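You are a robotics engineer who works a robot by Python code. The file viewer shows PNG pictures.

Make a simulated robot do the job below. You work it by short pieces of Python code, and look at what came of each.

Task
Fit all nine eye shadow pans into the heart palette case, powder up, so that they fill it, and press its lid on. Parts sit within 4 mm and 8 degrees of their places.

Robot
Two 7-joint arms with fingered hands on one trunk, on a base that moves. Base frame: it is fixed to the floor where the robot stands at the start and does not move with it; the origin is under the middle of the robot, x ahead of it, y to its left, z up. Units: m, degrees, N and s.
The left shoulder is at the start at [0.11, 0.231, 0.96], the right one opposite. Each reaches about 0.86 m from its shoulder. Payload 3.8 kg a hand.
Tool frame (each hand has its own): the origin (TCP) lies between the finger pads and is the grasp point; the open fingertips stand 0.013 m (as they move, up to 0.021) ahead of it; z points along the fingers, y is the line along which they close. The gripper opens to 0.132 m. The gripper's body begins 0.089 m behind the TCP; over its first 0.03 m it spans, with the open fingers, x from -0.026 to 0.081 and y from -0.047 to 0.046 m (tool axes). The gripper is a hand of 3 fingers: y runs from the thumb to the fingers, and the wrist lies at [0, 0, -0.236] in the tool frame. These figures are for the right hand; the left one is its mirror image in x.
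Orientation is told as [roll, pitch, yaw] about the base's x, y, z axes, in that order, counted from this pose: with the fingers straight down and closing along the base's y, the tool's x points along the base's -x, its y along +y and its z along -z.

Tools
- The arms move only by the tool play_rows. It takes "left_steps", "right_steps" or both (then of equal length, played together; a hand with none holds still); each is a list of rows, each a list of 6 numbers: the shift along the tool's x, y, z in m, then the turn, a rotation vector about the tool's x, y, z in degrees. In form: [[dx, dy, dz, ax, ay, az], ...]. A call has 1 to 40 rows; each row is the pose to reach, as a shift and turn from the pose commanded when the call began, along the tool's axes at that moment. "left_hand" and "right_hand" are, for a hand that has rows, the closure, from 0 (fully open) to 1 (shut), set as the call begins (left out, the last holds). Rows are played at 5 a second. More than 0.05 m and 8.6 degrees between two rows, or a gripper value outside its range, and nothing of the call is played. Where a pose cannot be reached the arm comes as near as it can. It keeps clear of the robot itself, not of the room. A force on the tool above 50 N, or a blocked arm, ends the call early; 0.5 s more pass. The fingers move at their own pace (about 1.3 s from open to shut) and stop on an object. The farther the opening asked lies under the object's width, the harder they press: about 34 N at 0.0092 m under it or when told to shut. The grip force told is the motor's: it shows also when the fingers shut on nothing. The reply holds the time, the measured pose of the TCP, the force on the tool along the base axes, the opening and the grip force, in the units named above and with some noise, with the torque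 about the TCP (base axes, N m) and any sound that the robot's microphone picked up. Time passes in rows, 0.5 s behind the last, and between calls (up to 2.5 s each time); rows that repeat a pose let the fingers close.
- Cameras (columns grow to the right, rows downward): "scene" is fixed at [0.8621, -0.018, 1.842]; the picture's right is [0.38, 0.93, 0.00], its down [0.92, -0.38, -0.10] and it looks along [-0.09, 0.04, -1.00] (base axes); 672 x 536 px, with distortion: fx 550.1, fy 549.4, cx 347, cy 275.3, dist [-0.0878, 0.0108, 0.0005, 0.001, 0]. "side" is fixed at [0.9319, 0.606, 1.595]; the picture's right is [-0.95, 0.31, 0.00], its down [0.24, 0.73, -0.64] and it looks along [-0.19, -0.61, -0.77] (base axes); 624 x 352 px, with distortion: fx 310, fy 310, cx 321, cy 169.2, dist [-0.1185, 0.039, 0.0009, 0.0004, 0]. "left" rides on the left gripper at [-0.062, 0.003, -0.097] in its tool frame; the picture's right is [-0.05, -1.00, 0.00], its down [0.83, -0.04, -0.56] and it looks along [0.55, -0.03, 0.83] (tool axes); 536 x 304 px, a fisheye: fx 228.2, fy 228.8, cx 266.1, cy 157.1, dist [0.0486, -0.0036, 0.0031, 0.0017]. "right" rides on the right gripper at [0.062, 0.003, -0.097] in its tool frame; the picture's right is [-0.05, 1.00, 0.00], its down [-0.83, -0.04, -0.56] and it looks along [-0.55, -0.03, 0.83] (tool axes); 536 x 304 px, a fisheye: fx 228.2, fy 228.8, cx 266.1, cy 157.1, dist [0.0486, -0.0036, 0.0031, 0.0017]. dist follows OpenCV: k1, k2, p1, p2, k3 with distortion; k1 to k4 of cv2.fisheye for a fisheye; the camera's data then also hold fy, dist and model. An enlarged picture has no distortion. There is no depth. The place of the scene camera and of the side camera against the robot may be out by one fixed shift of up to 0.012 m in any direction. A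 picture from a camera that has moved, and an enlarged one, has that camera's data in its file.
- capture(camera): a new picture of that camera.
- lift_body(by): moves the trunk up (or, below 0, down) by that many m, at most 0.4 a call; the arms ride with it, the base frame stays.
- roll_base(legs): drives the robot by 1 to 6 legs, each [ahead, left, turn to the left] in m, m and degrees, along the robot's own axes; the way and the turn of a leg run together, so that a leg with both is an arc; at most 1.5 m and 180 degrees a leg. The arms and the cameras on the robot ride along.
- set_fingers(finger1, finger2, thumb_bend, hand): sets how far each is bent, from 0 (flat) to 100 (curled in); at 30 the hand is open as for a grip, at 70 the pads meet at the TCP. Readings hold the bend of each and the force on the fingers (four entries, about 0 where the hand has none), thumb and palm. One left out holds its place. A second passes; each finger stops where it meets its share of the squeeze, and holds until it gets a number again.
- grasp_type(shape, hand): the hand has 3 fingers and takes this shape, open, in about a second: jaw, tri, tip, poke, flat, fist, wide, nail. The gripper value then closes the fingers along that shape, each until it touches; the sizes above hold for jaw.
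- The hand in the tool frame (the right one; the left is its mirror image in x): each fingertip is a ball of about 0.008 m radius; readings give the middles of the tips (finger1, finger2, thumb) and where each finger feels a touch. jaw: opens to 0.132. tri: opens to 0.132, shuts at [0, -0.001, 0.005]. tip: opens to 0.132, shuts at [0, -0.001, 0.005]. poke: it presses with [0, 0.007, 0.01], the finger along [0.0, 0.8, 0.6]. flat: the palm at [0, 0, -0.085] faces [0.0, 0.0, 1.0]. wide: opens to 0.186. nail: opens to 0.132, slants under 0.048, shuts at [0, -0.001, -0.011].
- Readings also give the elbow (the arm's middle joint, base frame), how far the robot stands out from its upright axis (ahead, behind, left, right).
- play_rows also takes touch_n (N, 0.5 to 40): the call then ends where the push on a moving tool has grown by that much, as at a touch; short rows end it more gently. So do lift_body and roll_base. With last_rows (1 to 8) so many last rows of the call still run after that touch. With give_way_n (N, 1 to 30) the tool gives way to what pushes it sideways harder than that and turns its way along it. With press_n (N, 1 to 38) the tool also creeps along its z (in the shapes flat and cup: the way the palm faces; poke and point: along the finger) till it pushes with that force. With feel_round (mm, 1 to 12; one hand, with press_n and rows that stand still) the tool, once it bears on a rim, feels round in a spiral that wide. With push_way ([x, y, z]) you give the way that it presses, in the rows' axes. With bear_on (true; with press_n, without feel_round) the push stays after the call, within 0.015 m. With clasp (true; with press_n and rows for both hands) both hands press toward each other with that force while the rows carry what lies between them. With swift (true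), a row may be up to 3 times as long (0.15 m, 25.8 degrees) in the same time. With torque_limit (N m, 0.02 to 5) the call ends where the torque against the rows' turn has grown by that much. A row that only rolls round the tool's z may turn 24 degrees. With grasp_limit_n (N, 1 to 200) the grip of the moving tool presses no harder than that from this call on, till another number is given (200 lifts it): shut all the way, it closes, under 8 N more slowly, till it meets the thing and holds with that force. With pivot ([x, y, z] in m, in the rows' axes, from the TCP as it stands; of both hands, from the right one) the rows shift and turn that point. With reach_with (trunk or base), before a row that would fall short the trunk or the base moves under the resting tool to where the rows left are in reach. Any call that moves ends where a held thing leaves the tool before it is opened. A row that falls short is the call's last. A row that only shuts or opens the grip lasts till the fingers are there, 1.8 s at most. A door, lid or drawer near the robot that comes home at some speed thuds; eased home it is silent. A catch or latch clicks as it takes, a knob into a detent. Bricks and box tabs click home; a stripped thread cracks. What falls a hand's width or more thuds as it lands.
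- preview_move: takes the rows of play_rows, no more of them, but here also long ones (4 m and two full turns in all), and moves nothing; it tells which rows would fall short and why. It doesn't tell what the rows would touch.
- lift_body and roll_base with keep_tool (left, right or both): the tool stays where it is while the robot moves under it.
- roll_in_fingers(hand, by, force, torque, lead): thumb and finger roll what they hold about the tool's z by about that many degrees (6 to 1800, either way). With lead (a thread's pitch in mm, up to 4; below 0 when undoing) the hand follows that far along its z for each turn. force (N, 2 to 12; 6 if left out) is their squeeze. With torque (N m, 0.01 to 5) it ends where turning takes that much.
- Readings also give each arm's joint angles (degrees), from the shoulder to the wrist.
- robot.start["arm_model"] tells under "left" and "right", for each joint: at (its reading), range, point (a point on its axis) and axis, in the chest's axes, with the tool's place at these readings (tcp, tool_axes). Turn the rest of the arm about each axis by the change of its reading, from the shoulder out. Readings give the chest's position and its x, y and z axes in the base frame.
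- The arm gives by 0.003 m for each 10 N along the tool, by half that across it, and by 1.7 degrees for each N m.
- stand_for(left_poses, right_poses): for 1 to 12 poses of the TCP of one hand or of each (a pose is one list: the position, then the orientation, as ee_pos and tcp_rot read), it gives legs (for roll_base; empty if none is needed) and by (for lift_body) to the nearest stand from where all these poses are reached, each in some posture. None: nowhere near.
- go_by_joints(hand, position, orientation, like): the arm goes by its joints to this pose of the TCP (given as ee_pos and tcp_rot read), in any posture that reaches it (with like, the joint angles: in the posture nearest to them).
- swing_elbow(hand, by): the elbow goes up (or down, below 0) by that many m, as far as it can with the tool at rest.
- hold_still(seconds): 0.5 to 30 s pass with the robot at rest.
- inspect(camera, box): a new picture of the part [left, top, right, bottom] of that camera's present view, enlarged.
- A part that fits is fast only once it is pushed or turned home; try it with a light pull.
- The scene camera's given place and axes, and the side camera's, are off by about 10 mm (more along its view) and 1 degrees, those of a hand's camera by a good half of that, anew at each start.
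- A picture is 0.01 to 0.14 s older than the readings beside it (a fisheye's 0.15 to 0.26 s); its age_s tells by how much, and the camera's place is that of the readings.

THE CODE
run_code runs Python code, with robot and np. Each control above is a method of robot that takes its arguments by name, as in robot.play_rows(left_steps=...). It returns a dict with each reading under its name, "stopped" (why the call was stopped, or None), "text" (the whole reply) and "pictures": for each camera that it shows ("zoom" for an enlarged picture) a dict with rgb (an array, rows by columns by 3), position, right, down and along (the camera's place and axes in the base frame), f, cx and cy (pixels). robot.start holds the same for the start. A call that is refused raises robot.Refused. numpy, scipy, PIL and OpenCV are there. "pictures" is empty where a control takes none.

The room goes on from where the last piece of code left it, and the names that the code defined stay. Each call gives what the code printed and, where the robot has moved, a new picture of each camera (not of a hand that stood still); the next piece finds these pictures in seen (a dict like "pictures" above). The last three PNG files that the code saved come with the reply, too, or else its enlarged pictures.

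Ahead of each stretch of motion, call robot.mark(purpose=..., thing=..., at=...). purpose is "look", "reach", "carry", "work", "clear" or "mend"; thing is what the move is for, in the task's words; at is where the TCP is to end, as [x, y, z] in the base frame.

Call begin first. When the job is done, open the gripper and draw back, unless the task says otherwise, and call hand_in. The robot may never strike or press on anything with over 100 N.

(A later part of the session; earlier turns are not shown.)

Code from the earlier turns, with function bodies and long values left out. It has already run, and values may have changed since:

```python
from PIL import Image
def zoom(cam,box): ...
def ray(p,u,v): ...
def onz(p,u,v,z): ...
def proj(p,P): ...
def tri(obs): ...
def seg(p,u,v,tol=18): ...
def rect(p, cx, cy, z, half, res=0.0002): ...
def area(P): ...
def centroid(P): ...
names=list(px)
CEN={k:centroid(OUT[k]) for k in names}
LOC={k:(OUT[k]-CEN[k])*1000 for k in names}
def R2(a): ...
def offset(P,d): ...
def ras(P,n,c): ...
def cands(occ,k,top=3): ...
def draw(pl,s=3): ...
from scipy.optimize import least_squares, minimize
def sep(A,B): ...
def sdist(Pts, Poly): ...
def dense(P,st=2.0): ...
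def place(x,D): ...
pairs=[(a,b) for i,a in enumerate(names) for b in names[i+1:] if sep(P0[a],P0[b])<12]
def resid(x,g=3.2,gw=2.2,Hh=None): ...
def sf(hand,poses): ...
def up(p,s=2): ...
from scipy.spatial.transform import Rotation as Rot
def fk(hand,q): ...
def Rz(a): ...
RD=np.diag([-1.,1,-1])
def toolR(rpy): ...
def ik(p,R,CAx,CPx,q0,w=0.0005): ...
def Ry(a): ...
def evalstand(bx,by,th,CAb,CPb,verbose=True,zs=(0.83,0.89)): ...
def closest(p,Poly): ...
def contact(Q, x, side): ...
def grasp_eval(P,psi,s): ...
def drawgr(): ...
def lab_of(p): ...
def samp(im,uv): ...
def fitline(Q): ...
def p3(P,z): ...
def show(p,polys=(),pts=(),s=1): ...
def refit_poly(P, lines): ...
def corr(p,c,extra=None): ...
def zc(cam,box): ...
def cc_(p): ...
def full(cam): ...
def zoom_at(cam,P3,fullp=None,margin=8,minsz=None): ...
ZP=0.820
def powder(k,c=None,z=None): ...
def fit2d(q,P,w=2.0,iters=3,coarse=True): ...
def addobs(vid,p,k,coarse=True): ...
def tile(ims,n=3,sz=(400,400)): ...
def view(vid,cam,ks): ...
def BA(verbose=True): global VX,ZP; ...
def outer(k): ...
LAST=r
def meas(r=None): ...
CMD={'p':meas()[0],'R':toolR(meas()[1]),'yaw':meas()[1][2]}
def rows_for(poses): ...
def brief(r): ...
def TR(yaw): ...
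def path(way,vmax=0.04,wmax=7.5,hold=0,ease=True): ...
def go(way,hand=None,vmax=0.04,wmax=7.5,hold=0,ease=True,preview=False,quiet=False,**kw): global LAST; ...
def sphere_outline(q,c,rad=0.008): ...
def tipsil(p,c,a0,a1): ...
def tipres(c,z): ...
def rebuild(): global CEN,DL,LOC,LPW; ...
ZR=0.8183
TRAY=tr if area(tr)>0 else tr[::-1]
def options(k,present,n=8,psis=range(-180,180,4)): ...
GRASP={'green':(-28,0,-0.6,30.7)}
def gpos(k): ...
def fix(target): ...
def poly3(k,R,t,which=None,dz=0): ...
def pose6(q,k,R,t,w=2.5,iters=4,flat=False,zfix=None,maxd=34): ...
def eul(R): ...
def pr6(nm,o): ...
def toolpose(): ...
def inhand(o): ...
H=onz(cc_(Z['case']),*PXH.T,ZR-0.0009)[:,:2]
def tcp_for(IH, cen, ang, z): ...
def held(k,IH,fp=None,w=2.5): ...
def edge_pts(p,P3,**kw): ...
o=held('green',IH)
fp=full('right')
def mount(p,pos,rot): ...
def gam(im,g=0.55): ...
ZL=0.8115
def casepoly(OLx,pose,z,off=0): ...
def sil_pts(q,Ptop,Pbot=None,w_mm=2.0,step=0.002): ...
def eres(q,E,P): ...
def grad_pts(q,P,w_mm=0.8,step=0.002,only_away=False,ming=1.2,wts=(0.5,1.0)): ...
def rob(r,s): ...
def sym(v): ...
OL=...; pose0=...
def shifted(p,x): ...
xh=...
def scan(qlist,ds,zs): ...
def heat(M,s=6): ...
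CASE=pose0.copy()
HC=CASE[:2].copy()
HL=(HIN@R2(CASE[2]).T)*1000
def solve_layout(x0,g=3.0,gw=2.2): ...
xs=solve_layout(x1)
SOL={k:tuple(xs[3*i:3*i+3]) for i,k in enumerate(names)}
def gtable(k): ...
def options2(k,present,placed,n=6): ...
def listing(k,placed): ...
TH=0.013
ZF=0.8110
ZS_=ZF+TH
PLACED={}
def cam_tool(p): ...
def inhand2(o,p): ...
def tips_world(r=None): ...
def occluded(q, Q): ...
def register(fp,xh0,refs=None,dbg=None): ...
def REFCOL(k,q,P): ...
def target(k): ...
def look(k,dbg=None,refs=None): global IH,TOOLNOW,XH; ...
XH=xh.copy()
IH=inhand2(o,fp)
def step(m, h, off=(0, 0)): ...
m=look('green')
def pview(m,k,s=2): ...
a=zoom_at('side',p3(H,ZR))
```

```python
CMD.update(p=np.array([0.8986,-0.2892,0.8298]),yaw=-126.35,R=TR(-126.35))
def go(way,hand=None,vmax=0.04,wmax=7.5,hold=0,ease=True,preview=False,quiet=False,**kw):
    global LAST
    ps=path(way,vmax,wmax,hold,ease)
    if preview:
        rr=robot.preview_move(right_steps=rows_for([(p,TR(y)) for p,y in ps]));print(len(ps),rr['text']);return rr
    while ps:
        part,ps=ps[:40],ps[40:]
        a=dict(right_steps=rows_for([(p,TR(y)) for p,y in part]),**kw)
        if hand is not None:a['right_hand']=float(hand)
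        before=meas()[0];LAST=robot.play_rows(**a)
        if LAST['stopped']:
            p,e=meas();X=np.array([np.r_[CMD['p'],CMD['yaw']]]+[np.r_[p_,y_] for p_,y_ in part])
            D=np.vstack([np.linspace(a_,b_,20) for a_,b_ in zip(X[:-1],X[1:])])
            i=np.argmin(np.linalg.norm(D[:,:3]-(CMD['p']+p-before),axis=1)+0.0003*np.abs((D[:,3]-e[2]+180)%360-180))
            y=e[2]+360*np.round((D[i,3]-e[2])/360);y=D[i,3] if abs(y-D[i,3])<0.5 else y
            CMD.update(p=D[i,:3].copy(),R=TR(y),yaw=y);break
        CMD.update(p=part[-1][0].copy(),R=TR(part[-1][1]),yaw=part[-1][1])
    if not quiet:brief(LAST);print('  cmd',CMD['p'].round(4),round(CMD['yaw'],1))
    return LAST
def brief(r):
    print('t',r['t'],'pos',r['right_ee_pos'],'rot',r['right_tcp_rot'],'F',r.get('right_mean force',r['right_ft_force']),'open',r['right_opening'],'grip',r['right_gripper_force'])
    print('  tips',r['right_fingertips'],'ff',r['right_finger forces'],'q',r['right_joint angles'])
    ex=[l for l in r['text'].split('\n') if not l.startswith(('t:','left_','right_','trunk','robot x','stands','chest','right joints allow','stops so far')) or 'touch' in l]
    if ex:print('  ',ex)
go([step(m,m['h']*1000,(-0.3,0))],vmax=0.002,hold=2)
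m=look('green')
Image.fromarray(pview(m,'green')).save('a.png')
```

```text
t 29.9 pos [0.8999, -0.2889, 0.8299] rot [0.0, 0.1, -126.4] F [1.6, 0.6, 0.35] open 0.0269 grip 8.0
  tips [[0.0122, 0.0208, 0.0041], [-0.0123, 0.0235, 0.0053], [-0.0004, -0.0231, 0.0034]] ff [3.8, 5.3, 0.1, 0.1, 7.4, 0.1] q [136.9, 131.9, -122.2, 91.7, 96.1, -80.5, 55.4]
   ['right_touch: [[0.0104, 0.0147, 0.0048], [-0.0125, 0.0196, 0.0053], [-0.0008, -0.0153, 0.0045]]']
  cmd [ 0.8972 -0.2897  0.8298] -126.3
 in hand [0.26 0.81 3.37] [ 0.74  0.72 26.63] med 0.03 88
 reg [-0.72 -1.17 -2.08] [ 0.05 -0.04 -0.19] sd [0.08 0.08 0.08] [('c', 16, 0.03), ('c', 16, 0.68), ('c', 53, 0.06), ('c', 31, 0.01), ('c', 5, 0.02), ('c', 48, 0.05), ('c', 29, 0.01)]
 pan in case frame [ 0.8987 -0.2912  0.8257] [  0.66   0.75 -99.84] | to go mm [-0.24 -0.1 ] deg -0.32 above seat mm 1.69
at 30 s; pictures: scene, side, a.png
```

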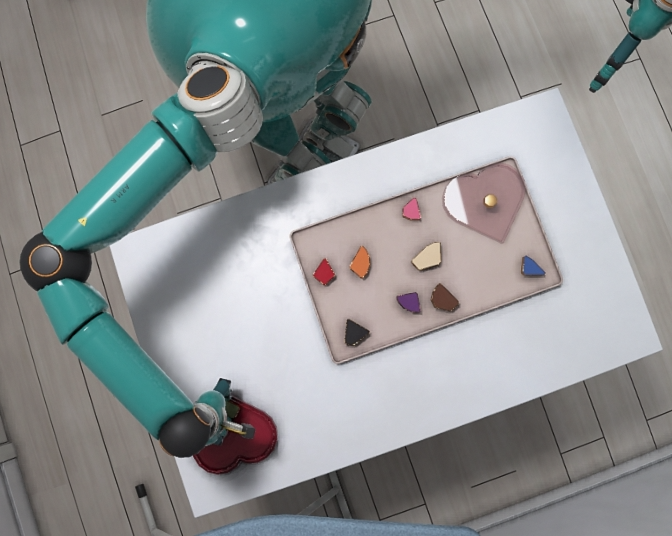

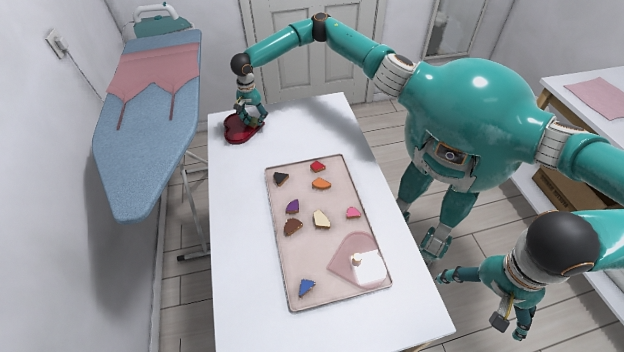

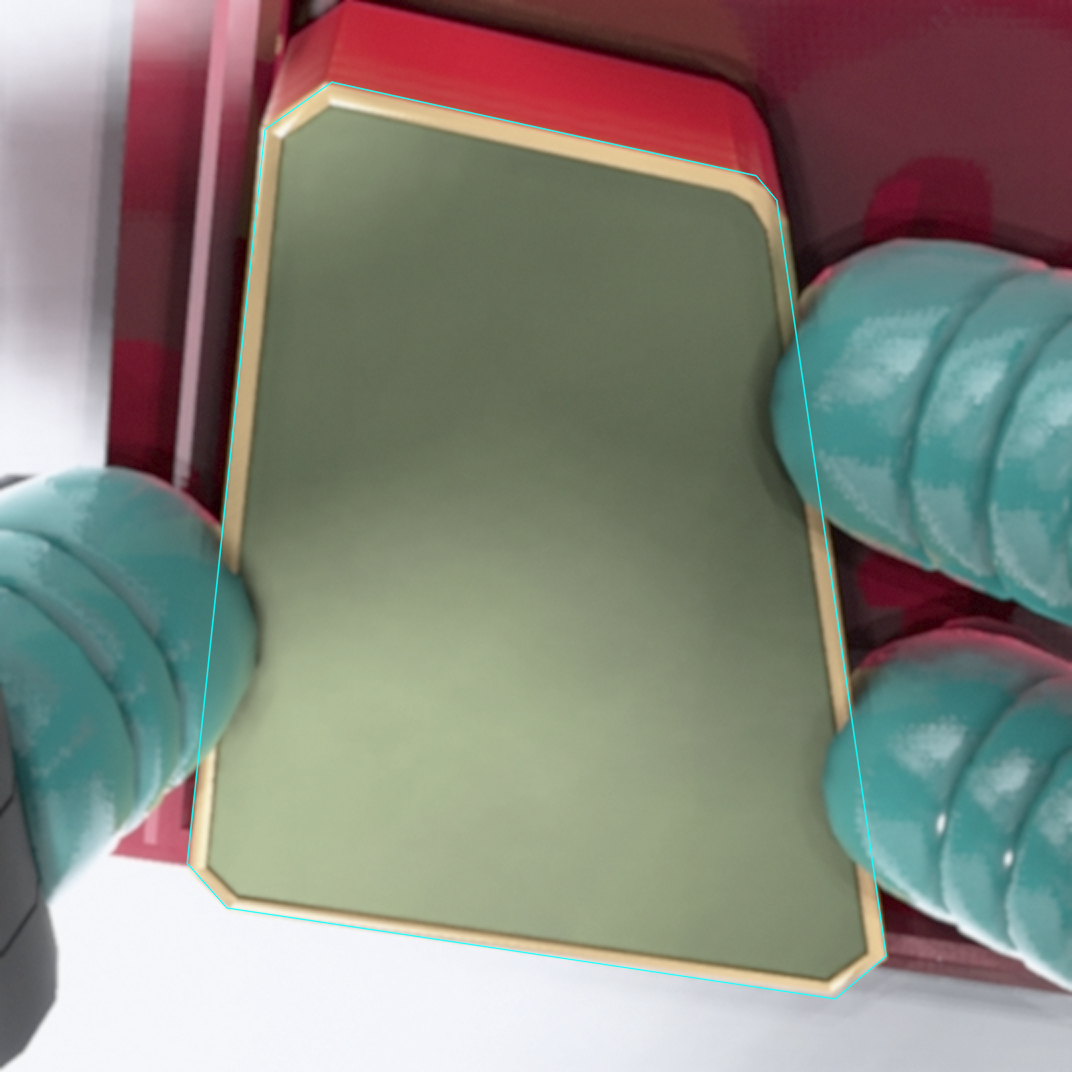

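```python
rest=[k for k in names if k!='green']
Q7P={'red':-4,'orange':8,'black':-18,'purple':-8,'brown':-8,'cream':8,'pink':30,'blue':-12}
Q7T={'red':-78,'orange':-89,'black':-80,'purple':-74,'brown':-83,'cream':-68,'pink':-78,'blue':-84}
PP=place(xs,LOC);OPT={}
for k in rest:
    L=[];rot=(SOL[k][0]+180)%360-180
    for psi,s,A,sl,y in gtable(k):
        if A>26 or sl>45:continue
        best=None
        for pk in(psi,psi-360,psi+360):
            for rt in(rot,rot-360,rot+360):
                if abs(Q7P[k]-pk)<160 and abs(Q7T[k]-pk-rt)<160:
                    c=0.02*abs(rt)+(0.04*(abs(rt)-180) if abs(rt)>180 else 0)+0.02*abs(pk+30)+0.015*abs(pk+rt+30)
                    if best is None or c<best[0]:best=(c,pk,pk+rt)
        if best is None:continue
        ym=(y[0]+y[1])/2;mid=(ym+y[2])/2;half=max(y[0]-mid,y[1]-mid,mid-y[2])+4
        loc=np.array([[s-12,mid+half],[s+12,mid+half],[s,mid-half]])@R2(psi).T;pts=loc+CEN[k]*1000
        cl={j:-sdist(pts,LOC[j]+CEN[j]*1000).max()-8 for j in rest if j!=k and np.linalg.norm(CEN[j]-CEN[k])<0.11};ctray=sdist(pts,TRAY*1000).min()-10
        loc2=np.r_[np.array([[s-12,y[0]-1],[s+12,y[1]-1],[s,y[2]+1]])@R2(psi).T,loc];tp_=loc2@R2(SOL[k][0]).T+SOL[k][1:]
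        ct={j:-sdist(tp_,PP[j]).max()-8 for j in names if j!=k}
        L.append(dict(base=A+0.45*sl+0.5*abs(s)+best[0],pick=best[1],place=best[2],s=s,A=A,sl=sl,mid=mid,half=half,cl=cl,ctray=ctray,ct=ct))
    OPT[k]=L
from functools import lru_cache
def bestopt(k,placed,n=1):
    out=[]
    for o_ in OPT[k]:
        cl=min([o_['ctray']]+[v for j,v in o_['cl'].items() if j not in placed]);ct=min([o_['ct'][j] for j in placed])
        pen={'red':8,'black':12}.get(k,30)
        out.append((o_['base']+4*max(0,3-cl)+min(pen,10*max(0,1.5-ct)),cl,ct,o_))
    out.sort(key=lambda z:z[0]);return out[0] if n==1 else out[:n]
@lru_cache(None)
def dp(placed):
    rem=[k for k in rest if k not in placed]
    if not rem:return 0,()
    best=None
    for k in rem:
        if k=='red' and len(rem)>1:continue
        c=bestopt(k,placed)[0];c2,seq=dp(placed|frozenset([k]))
        if best is None or c+c2<best[0]:best=(c+c2,(k,)+seq)
    return best
tot,seq=dp(frozenset(['green']));print(tot,seq);pl=['green']
for k in seq:
    c,cl,ct,o_=bestopt(k,pl);pl.append(k)
    print(k,'cost %.0f clear %.1f tgt %.1f'%(c,cl,ct),{a:round(float(b),1) for a,b in o_.items() if a not in('cl','ct')})
```

```text
197.13991001372293 ('orange', 'pink', 'blue', 'purple', 'cream', 'brown', 'black', 'red')
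orange cost 14 clear 19.5 tgt 45.3 {'base': 13.7, 'pick': 132.0, 'place': 5.8, 's': 0.0, 'A': 5.1, 'sl': 5.1, 'mid': -0.8, 'half': 29.5, 'ctray': 56.4}
pink cost 12 clear 11.8 tgt 19.4 {'base': 11.9, 'pick': -20.0, 'place': -13.4, 's': 0.0, 'A': 7.1, 'sl': 9.4, 'mid': -1.9, 'half': 29.7, 'ctray': 11.8}
blue cost 22 clear 4.6 tgt 3.7 {'base': 22.3, 'pick': 28.0, 'place': -221.8, 's': -2.0, 'A': 6.1, 'sl': 7.5, 'mid': -3.8, 'half': 28.4, 'ctray': 4.6}
purple cost 30 clear 4.8 tgt 2.9 {'base': 29.9, 'pick': -20.0, 'place': 78.9, 's': -1.0, 'A': 18.1, 'sl': 16.6, 'mid': -2.6, 'half': 33.3, 'ctray': 31.8}
cream cost 23 clear 13.5 tgt 3.4 {'base': 23.5, 'pick': 96.0, 'place': 26.6, 's': 0.0, 'A': 12.1, 'sl': 14.8, 'mid': -1.8, 'half': 32.9, 'ctray': 83.3}
brown cost 46 clear 0.0 tgt 1.4 {'base': 32.6, 'pick': 108.0, 'place': -91.8, 's': 3.0, 'A': 7.2, 'sl': 34.3, 'mid': -0.5, 'half': 39.6, 'ctray': 0.0}
black cost 27 clear 3.5 tgt -18.6 {'base': 14.5, 'pick': 36.0, 'place': 61.9, 's': -3.0, 'A': 6.3, 'sl': 7.8, 'mid': -4.6, 'half': 34.3, 'ctray': 3.5}
red cost 24 clear 3.0 tgt -21.0 {'base': 15.8, 'pick': -64.0, 'place': -56.4, 's': 2.0, 'A': 6.9, 'sl': 14.9, 'mid': 1.3, 'half': 30.3, 'ctray': 3.0}
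at 30 s; pictures: none, as the robot has not moved
```

```python
import itertools
bo=lru_cache(None)(lambda k,pl:bestopt(k,pl))
seenk={};allr=[]
for perm in itertools.permutations([k for k in rest if k!='red']):
    pl=frozenset(['green']);t=0;key=[]
    for k in perm+('red',):
        c,cl,ct,o_=bo(k,pl);t+=c;key.append((k,o_['pick'],int(o_['s']),round(o_['place']),round(o_['A']),round(o_['sl']),round(cl,1),round(min(ct,9),1)));pl=pl|{k}
    kk=tuple(sorted(x[:3] for x in key))
    if kk not in seenk or seenk[kk][0]>t:seenk[kk]=(t,key)
for t,key in sorted(seenk.values(),key=lambda z:z[0])[:7]:
    print(round(t,1));print('   ',' | '.join('%s pk%d s%d pl%d A%d sl%d cl%.1f ct%.1f'%x for x in key))
```

```text
197.1
    orange pk132 s0 pl6 A5 sl5 cl19.5 ct9.0 | pink pk-20 s0 pl-13 A7 sl9 cl11.8 ct9.0 | purple pk-20 s-1 pl79 A18 sl17 cl4.8 ct2.9 | cream pk96 s0 pl27 A12 sl15 cl13.5 ct3.4 | blue pk28 s-2 pl-222 A6 sl7 cl4.6 ct3.7 | brown pk108 s3 pl-92 A7 sl34 cl0.0 ct1.4 | black pk36 s-3 pl62 A6 sl8 cl3.5 ct-18.6 | red pk-64 s2 pl-56 A7 sl15 cl3.0 ct-21.0
197.6
    pink pk-20 s0 pl-13 A7 sl9 cl11.8 ct9.0 | purple pk-20 s-1 pl79 A18 sl17 cl4.8 ct2.9 | blue pk28 s-2 pl-222 A6 sl7 cl4.6 ct9.0 | orange pk132 s1 pl6 A5 sl5 cl20.3 ct2.3 | brown pk108 s3 pl-92 A7 sl34 cl0.0 ct1.4 | black pk36 s-3 pl62 A6 sl8 cl3.5 ct-18.6 | cream pk96 s0 pl27 A12 sl15 cl83.3 ct3.4 | red pk-64 s2 pl-56 A7 sl15 cl3.0 ct-21.0
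201.1
    orange pk132 s0 pl6 A5 sl5 cl19.5 ct9.0 | pink pk-20 s0 pl-13 A7 sl9 cl11.8 ct9.0 | purple pk-20 s-1 pl79 A18 sl17 cl4.8 ct2.9 | cream pk96 s0 pl27 A12 sl15 cl13.5 ct3.4 | blue pk28 s-2 pl-222 A6 sl7 cl4.6 ct3.7 | black pk36 s-3 pl62 A6 sl8 cl3.5 ct-18.6 | brown pk24 s-1 pl-176 A7 sl9 cl19.2 ct-19.7 | red pk-64 s2 pl-56 A7 sl15 cl3.0 ct-21.0
201.6
    pink pk-20 s0 pl-13 A7 sl9 cl11.8 ct9.0 | purple pk-20 s-1 pl79 A18 sl17 cl4.8 ct2.9 | cream pk96 s0 pl27 A12 sl15 cl13.5 ct3.4 | blue pk28 s-2 pl-222 A6 sl7 cl4.6 ct9.0 | orange pk132 s1 pl6 A5 sl5 cl20.3 ct2.3 | black pk36 s-3 pl62 A6 sl8 cl3.5 ct-18.6 | brown pk24 s-1 pl-176 A7 sl9 cl19.2 ct-19.7 | red pk-64 s2 pl-56 A7 sl15 cl3.0 ct-21.0
206.0
    orange pk132 s0 pl6 A5 sl5 cl19.5 ct9.0 | cream pk120 s0 pl51 A9 sl9 cl21.5 ct9.0 | pink pk-20 s0 pl-13 A7 sl9 cl11.8 ct6.0 | blue pk28 s-2 pl-222 A6 sl7 cl4.6 ct3.7 | brown pk108 s3 pl-92 A7 sl34 cl0.0 ct1.4 | black pk36 s-3 pl62 A6 sl8 cl3.5 ct-18.6 | purple pk-152 s0 pl-53 A3 sl13 cl26.0 ct-9.3 | red pk-64 s2 pl-56 A7 sl15 cl3.0 ct-21.0
206.0
    orange pk132 s0 pl6 A5 sl5 cl19.5 ct9.0 | purple pk-152 s0 pl-53 A3 sl13 cl16.0 ct9.0 | cream pk108 s5 pl39 A8 sl12 cl19.8 ct2.2 | blue pk28 s-2 pl-222 A6 sl7 cl4.6 ct3.7 | brown pk-108 s8 pl52 A18 sl19 cl1.3 ct1.4 | black pk36 s-3 pl62 A6 sl8 cl3.5 ct-18.6 | pink pk-20 s0 pl-13 A7 sl9 cl11.8 ct-21.9 | red pk-64 s2 pl-56 A7 sl15 cl3.0 ct-21.0
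206.5
    cream pk120 s0 pl51 A9 sl9 cl21.5 ct9.0 | pink pk-20 s0 pl-13 A7 sl9 cl11.8 ct6.0 | blue pk28 s-2 pl-222 A6 sl7 cl4.6 ct9.0 | orange pk132 s1 pl6 A5 sl5 cl20.3 ct2.3 | brown pk108 s3 pl-92 A7 sl34 cl0.0 ct1.4 | black pk36 s-3 pl62 A6 sl8 cl3.5 ct-18.6 | purple pk-152 s0 pl-53 A3 sl13 cl26.0 ct-9.3 | red pk-64 s2 pl-56 A7 sl15 cl3.0 ct-21.0
at 30 s; pictures: none, as the robot has not moved
```

```python
GRASP.update(blue=(28,-2,-3.8,28.4),pink=(-20,0,-1.9,29.7),purple=(-20,-1,-2.6,33.3),cream=(96,0,-1.8,32.9),orange=(132,1,-0.8,29.5),brown=(108,3,-0.5,39.6),black=(36,-3,-4.6,34.3),red=(-64,2,1.3,30.3))
PLYAW=dict(blue=-222,pink=-13,purple=79,cream=27,orange=6,brown=-92,black=62,red=-56)
def clos(half): return float(1-(2*half-17.2)/132)
def release(k,half,rows=3):
    robot.mark(purpose='clear',thing=k+' eye shadow pan',at=[*map(float,CMD['p'])])
    go([(CMD['p'].copy(),CMD['yaw'])],hand=clos(half),hold=rows-1,ease=False,quiet=True)
def way_to_pick(k,zh=0.846):
    g=gpos(k);y=GRASP[k][0];here=CMD['p'].copy()
    return [(here+[0,0,0.065],CMD['yaw']),(np.r_[g,0.895],y),(np.r_[g,zh],y)]
def to_pick(k,extra=2.0):
    way=way_to_pick(k);robot.mark(purpose='reach',thing=k+' eye shadow pan',at=[*map(float,gpos(k)),0.822])
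    go(way,hold=2,hand=None if extra is None else clos(GRASP[k][3]+extra))
go(way_to_pick('blue'),preview=True)
release('green',30.5)
print(LAST['right_opening'],LAST['right_fingertips'],LAST['right_finger forces'])
to_pick('blue',None)
```

```text
25 every row is in reach
right fingertips at the last pose, as now bent (base frame): [[0.865, 0.359, 0.842], [0.885, 0.373, 0.841], [0.897, 0.326, 0.843]]
0.0445 [[0.012, 0.0296, 0.0059], [-0.0121, 0.0303, 0.0045], [0.0004, -0.031, 0.0038]] [0.0, 0.1, 0.0, 0.0, 0.0, 0.0]
t 37.1 pos [0.8838, 0.3461, 0.847] rot [0.2, -0.2, 27.8] F [-0.11, 0.16, -0.04] open 0.0445 grip 0.1
  tips [[0.012, 0.0296, 0.0059], [-0.0121, 0.0303, 0.0045], [0.0004, -0.031, 0.0038]] ff [0.0, 0.1, 0.0, 0.1, 0.0, 0.0] q [124.4, 41.1, -100.2, 57.7, 111.8, -78.1, -44.7]
  cmd [0.8853 0.346  0.846 ] 28.0
at 37 s; pictures: scene, right, side
```

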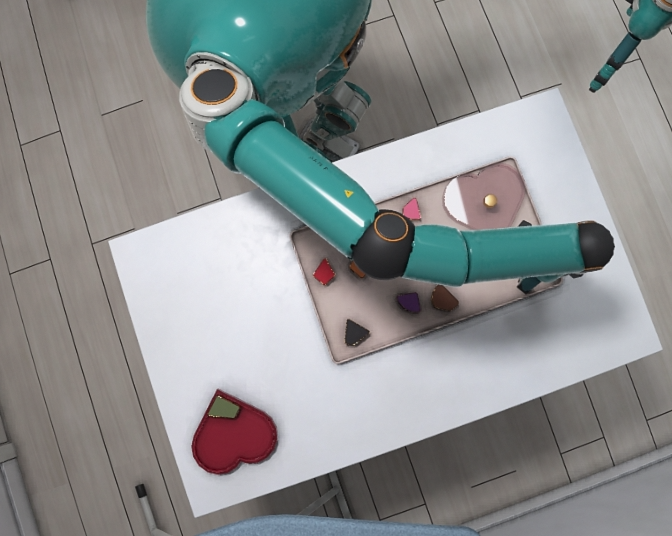

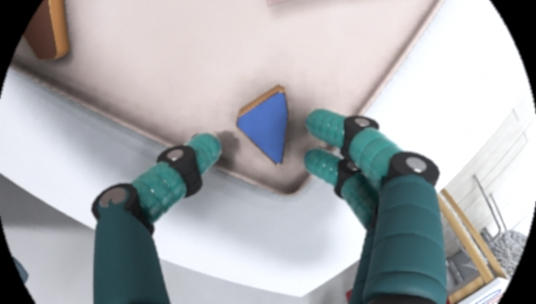

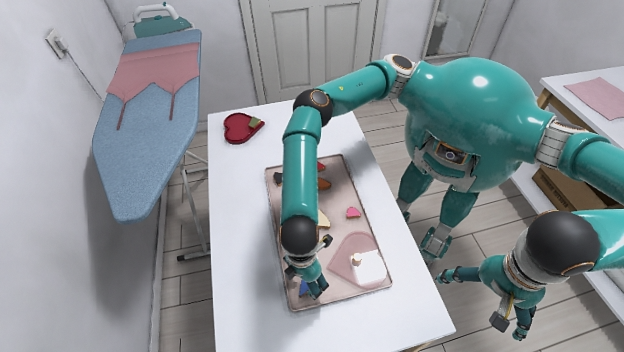

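```python
MASKTIPS=True
def survey(ks,fn='a.png',guess={}):
    """case and placed pans from the scene camera"""
    global CASE,HC,HL,SC
    pic=zc('scene',[180,385,292,478]);q=cc_(pic);SC=pic
    for it in range(2):
        E=grad_pts(q,casepoly(OL,CASE,ZL),w_mm=1.5 if it==0 else 0.7,step=0.001,wts=(0.15,1))
        s=least_squares(lambda x:rob(eres(q,E,casepoly(OL,np.r_[x[:2],x[2]*1000],ZL)),0.0002),np.r_[CASE[:2],CASE[2]/1000],x_scale=1e-3)
        CASE=np.r_[s.x[:2],s.x[2]*1000]
    print('case',CASE.round(4),'moved mm',((CASE-pose0)[:2]*1000).round(2),round(CASE[2]-pose0[2],2),len(s.fun))
    polys=[casepoly(OL,CASE,ZL+0.0037,-0.0076)];W={}
    for k in ks:
        cen,ang=target(k)
        if k in PLACED: ang=PLACED[k][0];cen=np.array(PLACED[k][1:3])
        o=pose6(q,k,Rz(ang),np.r_[cen,ZS_],w=2.0,flat=True,zfix=ZS_)
        a=eul(o['R'])[2];PLACED[k]=(a,*o['t'][:2]);cen,ang=target(k)
        W[k]=LOC[k]@R2(a).T+o['t'][:2]*1000
        print(' ',k,'off mm',((o['t'][:2]-cen)*1000).round(2),'deg',round((a-ang+180)%360-180,2),'med',round(o['rms'],2),o['n'],'wall',round(sdist(W[k],casepoly(OL,CASE,0,-0.0076)[:,:2]*1000).min(),2))
    print('  gaps',[(a,b,round(float(sep(W[a],W[b])),1)) for a,b in pairs if a in W and b in W and sep(W[a],W[b])<4])
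    if fn:Image.fromarray(gam(up(pic),0.8)[30:1050,140:1200]).save(fn)
def target(k):
    d=CASE[2]-pose0[2]
    return CASE[:2]+R2(d)@np.array(SOL[k][1:])/1000,SOL[k][0]+d
ZS_=0.825
survey(['green'])
ps=zoom_at('side',p3(H,ZR));qd=cc_(ps)
Image.fromarray(gam(show(qd,[poly3('green',Rz(PLACED['green'][0]),np.r_[PLACED['green'][1:],ZS_]),casepoly(OL,CASE,ZL)],s=3),0.7)[200:850,520:1380]).save('b.png')
def look_pick(k,fn='c.png'):
    global TOOLNOW
    fp=full('right');TOOLNOW=cam_tool(fp);t,R=TOOLNOW
    pic=zoom_at('right',poly3(k,np.eye(3),np.r_[CEN[k],ZP]),fp,margin=14);q=cc_(pic)
    o=pose6(q,k,np.eye(3),np.r_[CEN[k],ZP],w=3.5,flat=True);a=eul(o['R'])[2]
    psi,s,mid,half=GRASP[k];g=o['t']+np.r_[R2(psi+a)@np.array([s,mid])/1000,0]
    yaw_now=eul(R@RD)[2];da=(psi+a-yaw_now+180)%360-180
    print(k,'seen at',((o['t']-np.r_[CEN[k],ZP])*1000).round(2),round(a,2),'med',round(o['rms'],3),o['n'],'| tool vs cmd',((t-CMD['p'])*1000).round(2),'| to go',((g-t)*1000).round(2),round(da,2))
    if fn:Image.fromarray(show(q,[poly3(k,o['R'],o['t'])],o['E'].values())).save(fn)
    return dict(d=g-t,da=da)
lp=look_pick('blue')
```

```text
case [ 0.9511 -0.2987 -4.09  ] moved mm [-0.01 -0.01] 0.0 446
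  green off mm [-0.72  0.23] deg 0.31 med 0.06 133 wall -0.01
  gaps []
blue seen at [ 0.03 -3.02 -0.64] 0.13 med 0.012 104 | tool vs cmd [-0.77 -1.55  0.13] | to go [  0.81  -1.47 -28.76] 0.19
at 37 s; pictures: a.png, b.png, c.png
```

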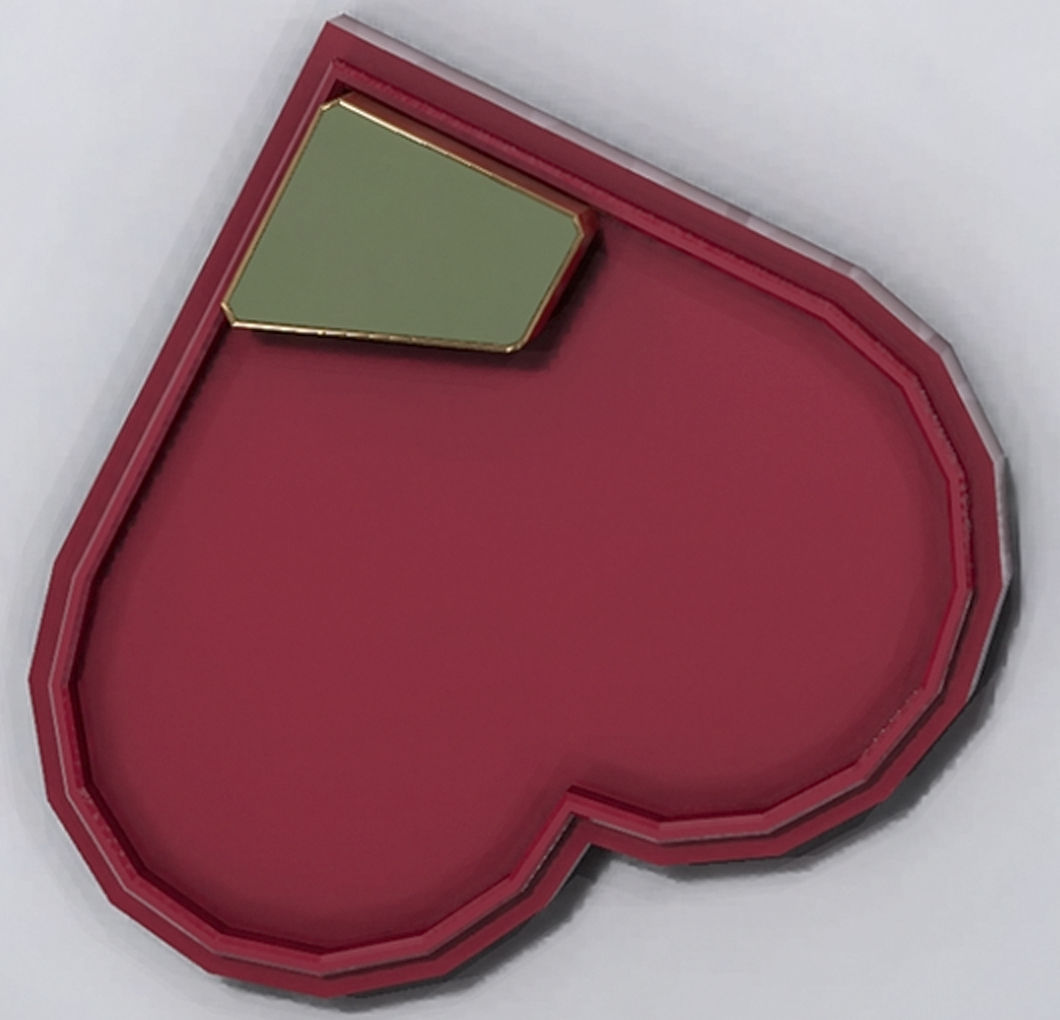

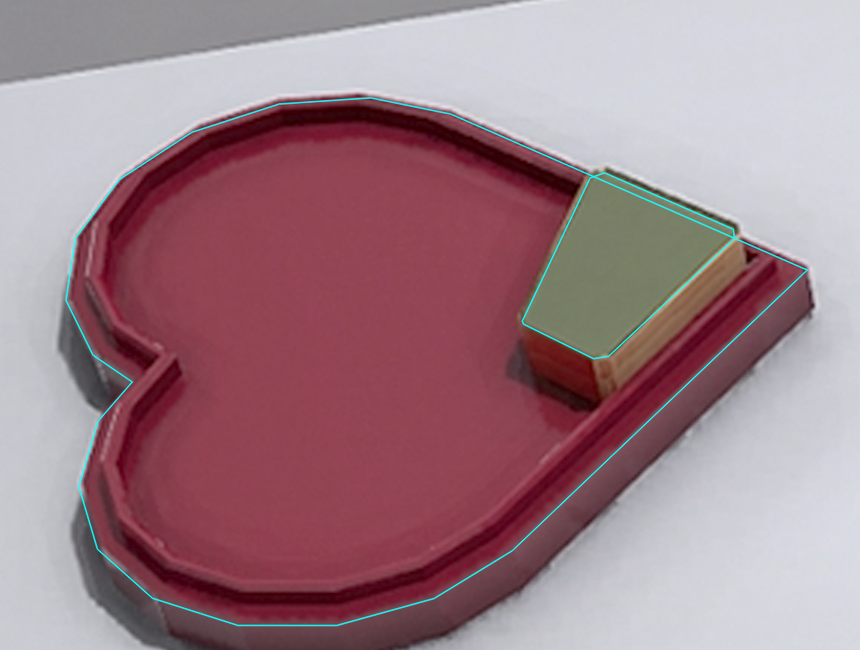

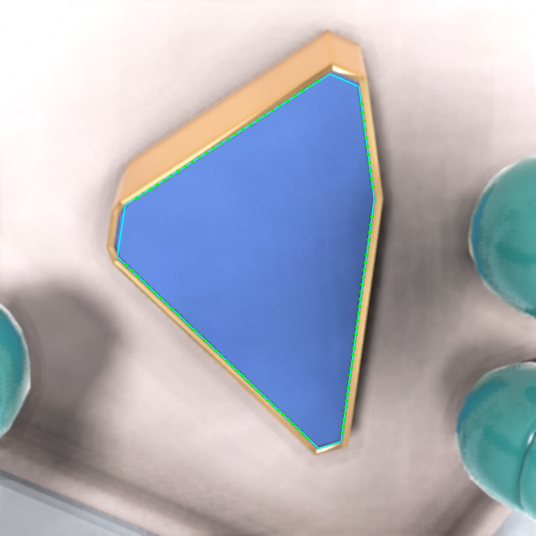

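```python
def grip(k,lp,zt=4.3,lim=8):
    global IH,TOOLNOW
    go([(CMD['p']+lp['d']+[0,0,zt/1000],CMD['yaw']+lp['da'])],vmax=0.008,hold=1,quiet=True)
    print(' F',LAST['right_ft_force'],'ff',LAST['right_finger forces'],LAST['stopped'])
    if max(LAST['right_finger forces'])>1.0: print('finger touches something');return
    go([(CMD['p'].copy(),CMD['yaw'])],hand=1.0,grasp_limit_n=lim,hold=3,ease=False)
    fp=full('right');TOOLNOW=cam_tool(fp);t,R=TOOLNOW
    psi,s,mid,half=GRASP[k];a=eul(R@RD)[2]-psi
    R0=Rz(a);t0=t+np.r_[-R2(psi+a)@np.array([s,mid])/1000,-zt/1000]
    pic=zoom_at('right',poly3(k,R0,t0),fp,margin=14);q=cc_(pic);o=pose6(q,k,R0,t0,w=3.0);IH=inhand2(o,fp)
    print(' in hand',(IH[1]*1000).round(2),eul(RD@IH[0]).round(2),'med',round(o['rms'],3),o['n'])
    Image.fromarray(show(q,[poly3(k,o['R'],o['t'])],o['E'].values())).save('c.png')
grip('blue',lp)
```

```text
F [0.0, 0.1, -0.3] ff [0.0, 0.0, 0.0, 0.1, 0.0, 0.1] None
t 40.4 pos [0.8873, 0.3445, 0.8234] rot [0.2, -0.1, 28.4] F [-0.02, 0.07, 0.29] open 0.0283 grip 8.1
  tips [[0.0122, 0.0206, 0.0043], [-0.0124, 0.0198, 0.0045], [0.0006, -0.0244, 0.0043]] ff [3.8, 3.1, 0.0, 0.0, 6.9, 0.0] q [122.1, 40.5, -100.0, 57.3, 110.6, -76.3, -45.3]
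   ['right_touch: [[0.0096, 0.0138, 0.0054], [-0.0101, 0.0139, 0.0048], [0.0004, -0.0176, 0.005]]']
  cmd [0.8861 0.3445 0.8215] 28.2
 in hand [-1.86  1.87  4.89] [  0.13   0.22 -24.73] med 0.009 78
at 40 s; pictures: scene, right, side, c.png
```

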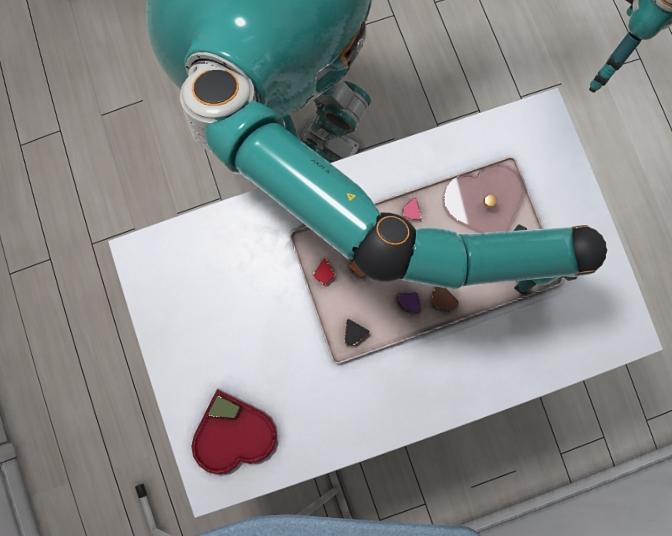

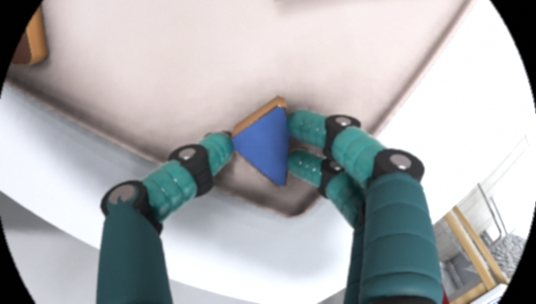

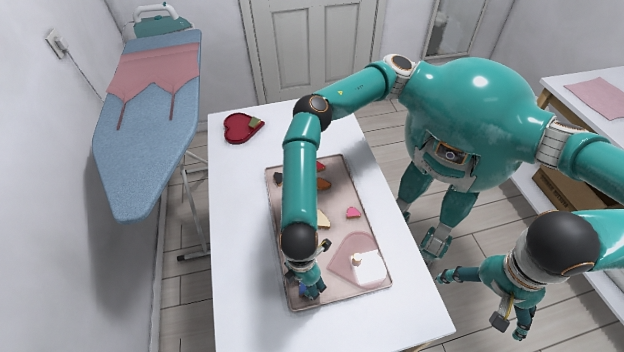

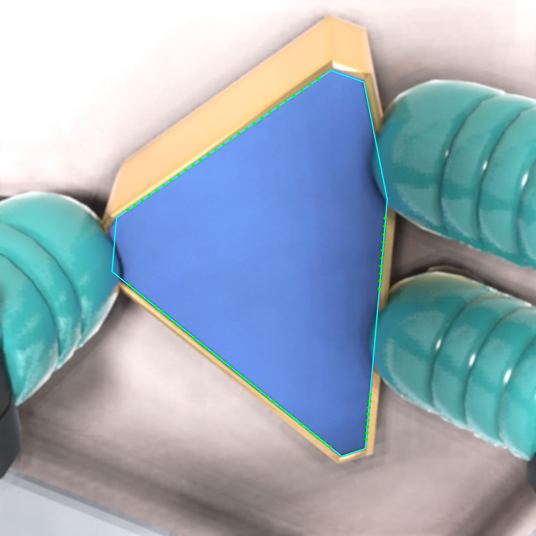

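```python
OFFC=np.array([0,0.0017,0.0012])
def way_to_place(k,h=0.018,off=(0,0)):
    cen,ang=target(k);a0=eul(RD@IH[0])[2];yaw=ang-a0;yaw+=360*np.round((PLYAW[k]-yaw)/360)
    tp=np.r_[cen+np.array(off)/1000,ZS_+h]-TR(yaw)@IH[1]+OFFC;here=CMD['p'].copy()
    return [(here+[0,0,0.07],CMD['yaw']),(tp+[0,0,0.045],yaw),(tp,yaw)]
def to_place(k,h=0.018,off=(0,0),dbg='a.png'):
    global XH
    way=way_to_place(k,h,off);pv=robot.preview_move(right_steps=rows_for([(p,TR(y)) for p,y in path(way)[:22]]))
    print(pv['text'].split('\n')[0])
    robot.mark(purpose='carry',thing=k+' eye shadow pan',at=[*map(float,way[-1][0]-[0,0,h])])
    go(way,hold=2)
    fp=full('right');t,R=cam_tool(fp);XH=np.r_[CMD['p']-OFFC-t,0,0,np.radians(-0.15)]
    return look(k,dbg)
# rows are rotation vectors from the call's start: split calls so that a call turns by under 170 degrees
_go=go
def go(way,hand=None,vmax=0.04,wmax=7.5,hold=0,ease=True,preview=False,quiet=False,**kw):
    return _go(way,hand,vmax,wmax,hold,ease,preview,quiet,**kw)
def rows_for(poses):
    R0=CMD['R'];rows=[];prev=np.zeros(3)
    for p,R in poses:
        v=Rot.from_matrix(R0.T@R).as_rotvec(degrees=True);n=np.linalg.norm(v)
        if n>1e-6:
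            c=[v+v/n*360*j for j in(-1,0,1)];v=min(c,key=lambda u:np.linalg.norm(u-prev))
        prev=v;rows.append([*map(float,R0.T@(p-CMD['p'])),*map(float,v)])
    return rows
w=way_to_place('blue',off=(0.8,1.0));ps=path(w);print(len(ps),w);print(np.round(rows_for([(p,TR(y)) for p,y in ps])[-3:],3))
go(w,preview=True)
```

```text
38 [(array([0.88608616, 0.34449321, 0.89153615]), np.float64(28.19126406431161)), (array([ 0.93653568, -0.34390596,  0.89408786]), np.float64(-225.04978685220854)), (array([ 0.93653568, -0.34390596,  0.84908786]), np.float64(-225.04978685220854))]
[[ 2.79000e-01 -6.28000e-01 -6.80000e-02  0.00000e+00  0.00000e+00
   2.52075e+02]
 [ 2.81000e-01 -6.31000e-01 -4.10000e-02  0.00000e+00  0.00000e+00
   2.53241e+02]
 [ 2.81000e-01 -6.31000e-01 -2.80000e-02  0.00000e+00  0.00000e+00
   2.53241e+02]]
38 every row is in reach
right fingertips at the last pose, as now bent (base frame): [[0.932, -0.366, 0.845], [0.916, -0.35, 0.845], [0.955, -0.327, 0.846]]
at 40 s; pictures: scene, side
```

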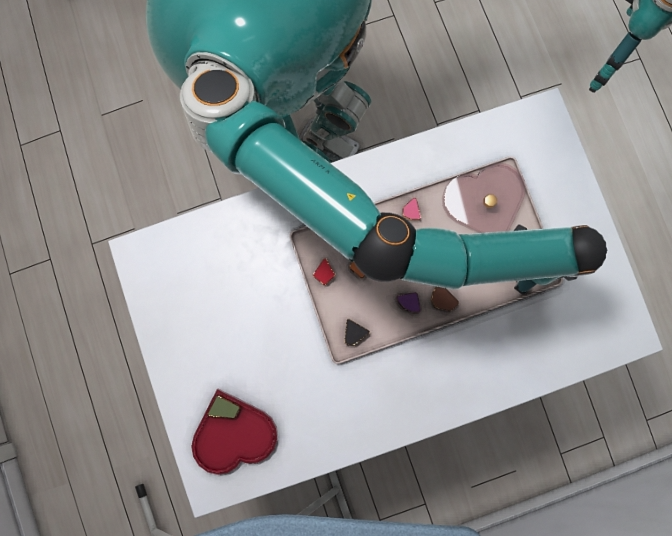

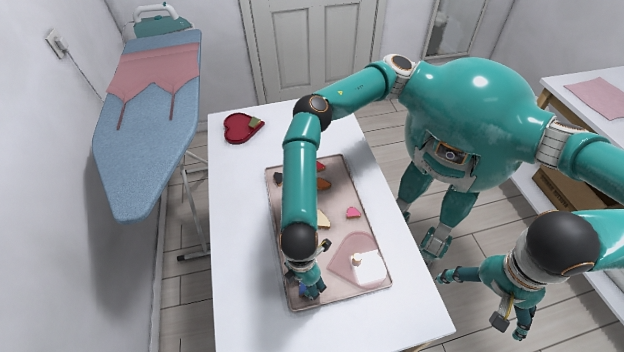

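```python
m=to_place('blue',h=0.011,off=(0.8,1.0))
```

```text
every row is in reach
t 48.5 pos [0.9385, -0.3427, 0.8423] rot [0.1, 0.0, 135.1] F [-0.24, -0.17, -0.49] open 0.0278 grip 7.5
  tips [[0.0112, 0.0208, 0.006], [-0.0124, 0.0198, 0.0045], [0.0006, -0.0244, 0.0043]] ff [3.2, 3.4, 0.0, 0.0, 6.3, 0.0] q [138.1, 125.5, -125.6, 72.4, 102.1, -80.7, 139.9]
   ['right_touch: [[0.01, 0.0134, 0.0055], [-0.0111, 0.0141, 0.0046], [-0.0003, -0.0182, 0.0062]]']
  cmd [ 0.9365 -0.3439  0.8421] -225.0
 in hand [-1.86  2.07  4.82] [  1.11  -0.88 -25.06] med 0.009 76
 reg [-1.21 -0.64 -0.64] [-0.1   0.23 -0.29] sd [0.06 0.09 0.08] [('c', 34, 0.13), ('c', 27, 0.02), ('c', 11, 0.08), ('c', 31, 0.09), ('c', 17, 0.03), ('c', 6, 0.05), ('green', 68, 0.18)]
 pan in case frame [ 0.9335 -0.3449  0.8379] [  1.37  -0.85 109.87] | to go mm [-0.11 -1.74] deg 0.34 above seat mm 12.85
at 49 s; pictures: scene, right, side, a.png
```

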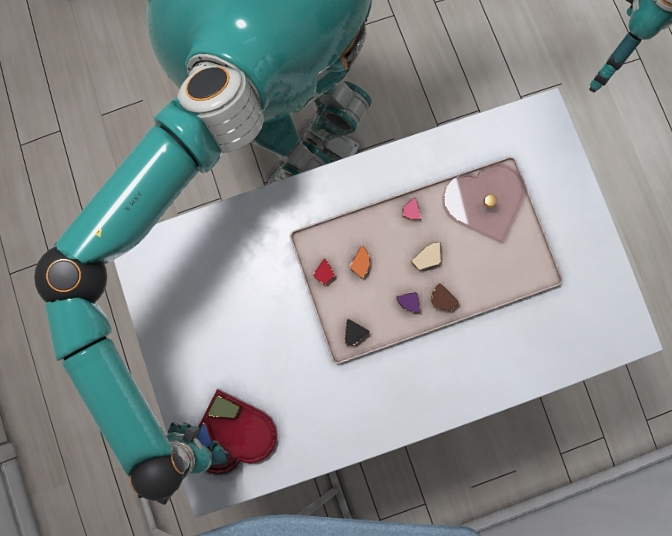

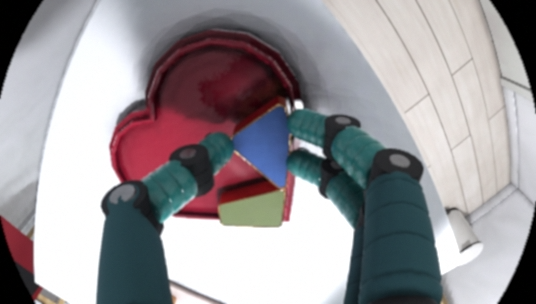

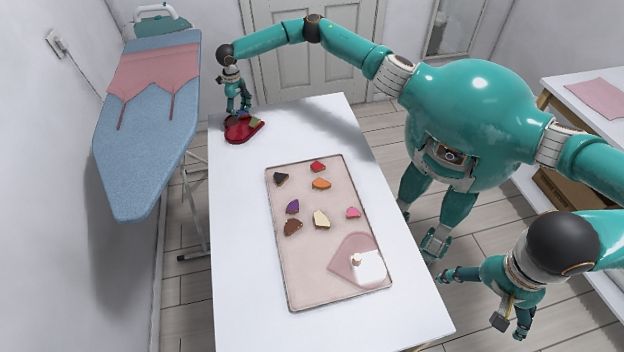

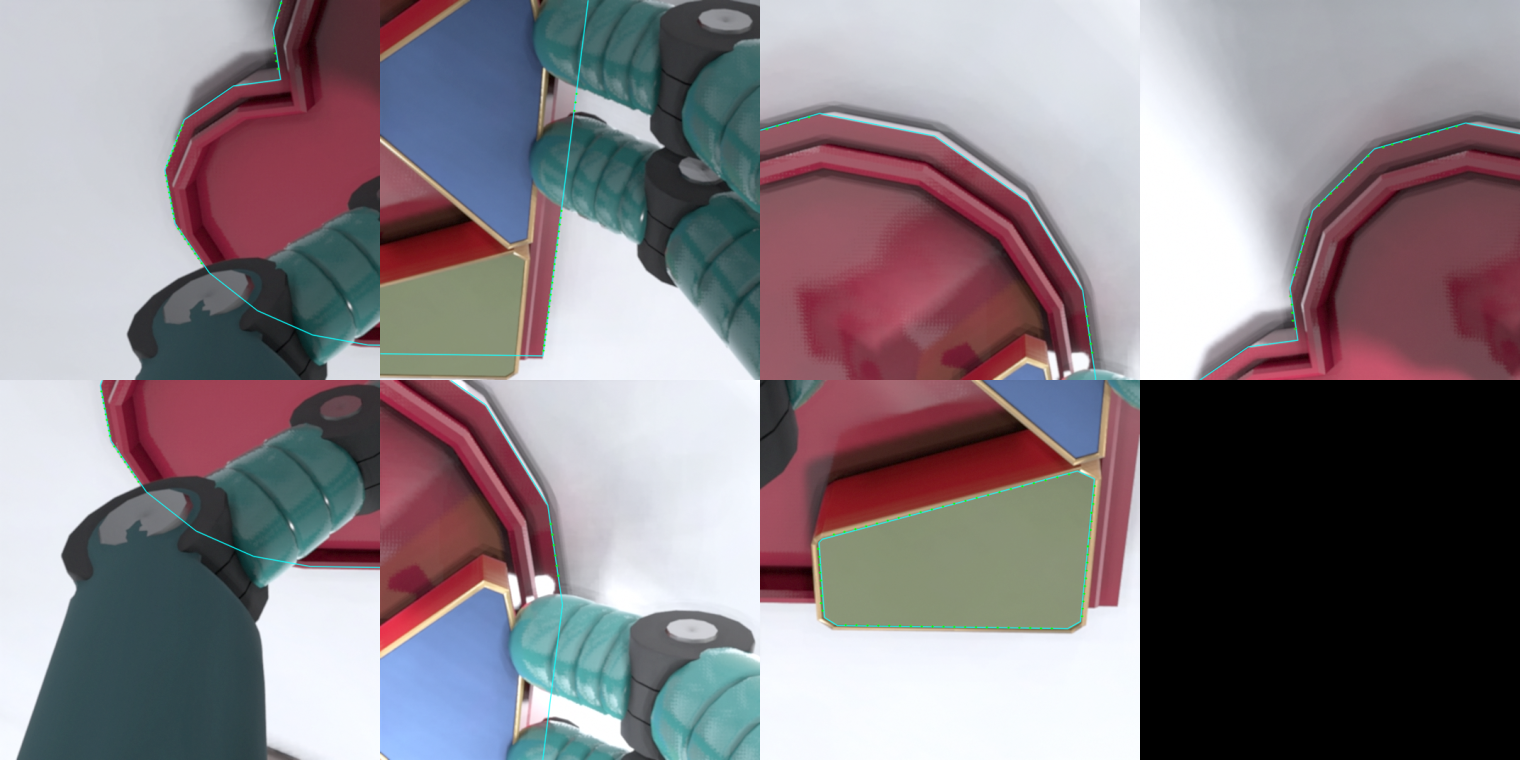

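```python
fp=m['fp'];x1=register(fp,XH,refs=[])
Pg=poly3('green',Rz(PLACED['green'][0]),np.r_[PLACED['green'][1:],ZS_])
pic=zoom_at('right',proj and Pg-0*Pg,fp,margin=12);q=shifted(pic,x1)
o=pose6(q,'green',Rz(PLACED['green'][0]),np.r_[PLACED['green'][1:],ZS_],flat=True);pr6('green',o);print(PLACED)
# joint: height for which scene and hand views agree
for z in(0.824,0.8245,0.825,0.8255,0.826):
    a=pose6(q,'green',o['R'],np.r_[o['t'][:2],z],flat=True,zfix=z,iters=2);b=pose6(cc_(SC),'green',o['R'],np.r_[PLACED['green'][1:],z],flat=True,zfix=z,iters=2)
    print(z,((a['t']-b['t'])*1000).round(2),round(eul(a['R'])[2]-eul(b['R'])[2],2),round(a['rms'],3),round(a['off'],2))
```

```text
reg [-1.1  -0.9  -1.15] [-0.02 -0.12 -0.33] sd [0.06 0.1  0.13] [('c', 34, 0.04), ('c', 27, 0.09), ('c', 5, 0.17), ('c', 31, 0.04), ('c', 30, 0.06), ('c', 44, 0.05)]
green [ 0.8983 -0.2918  0.8247] [ 1.0000e-02 -0.0000e+00 -1.0022e+02] med 0.066 n 133 off -0.04
{'green': (np.float64(-99.83902097914704), np.float64(0.8978810249829747), np.float64(-0.29095847512506756))}
0.824 [-0.1  -0.03  0.  ] -0.28 0.055 0.02
0.8245 [ 0.28 -0.55  0.  ] -0.34 0.062 -0.02
0.825 [ 0.65 -1.06 -0.  ] -0.4 0.072 -0.07
0.8255 [ 1.01 -1.61 -0.01] -0.4 0.058 -0.12
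0.826 [ 1.36 -2.16 -0.02] -0.4 0.056 -0.18
at 49 s; pictures: 224_zoom.png, 225_zoom.png, 226_zoom.png
```

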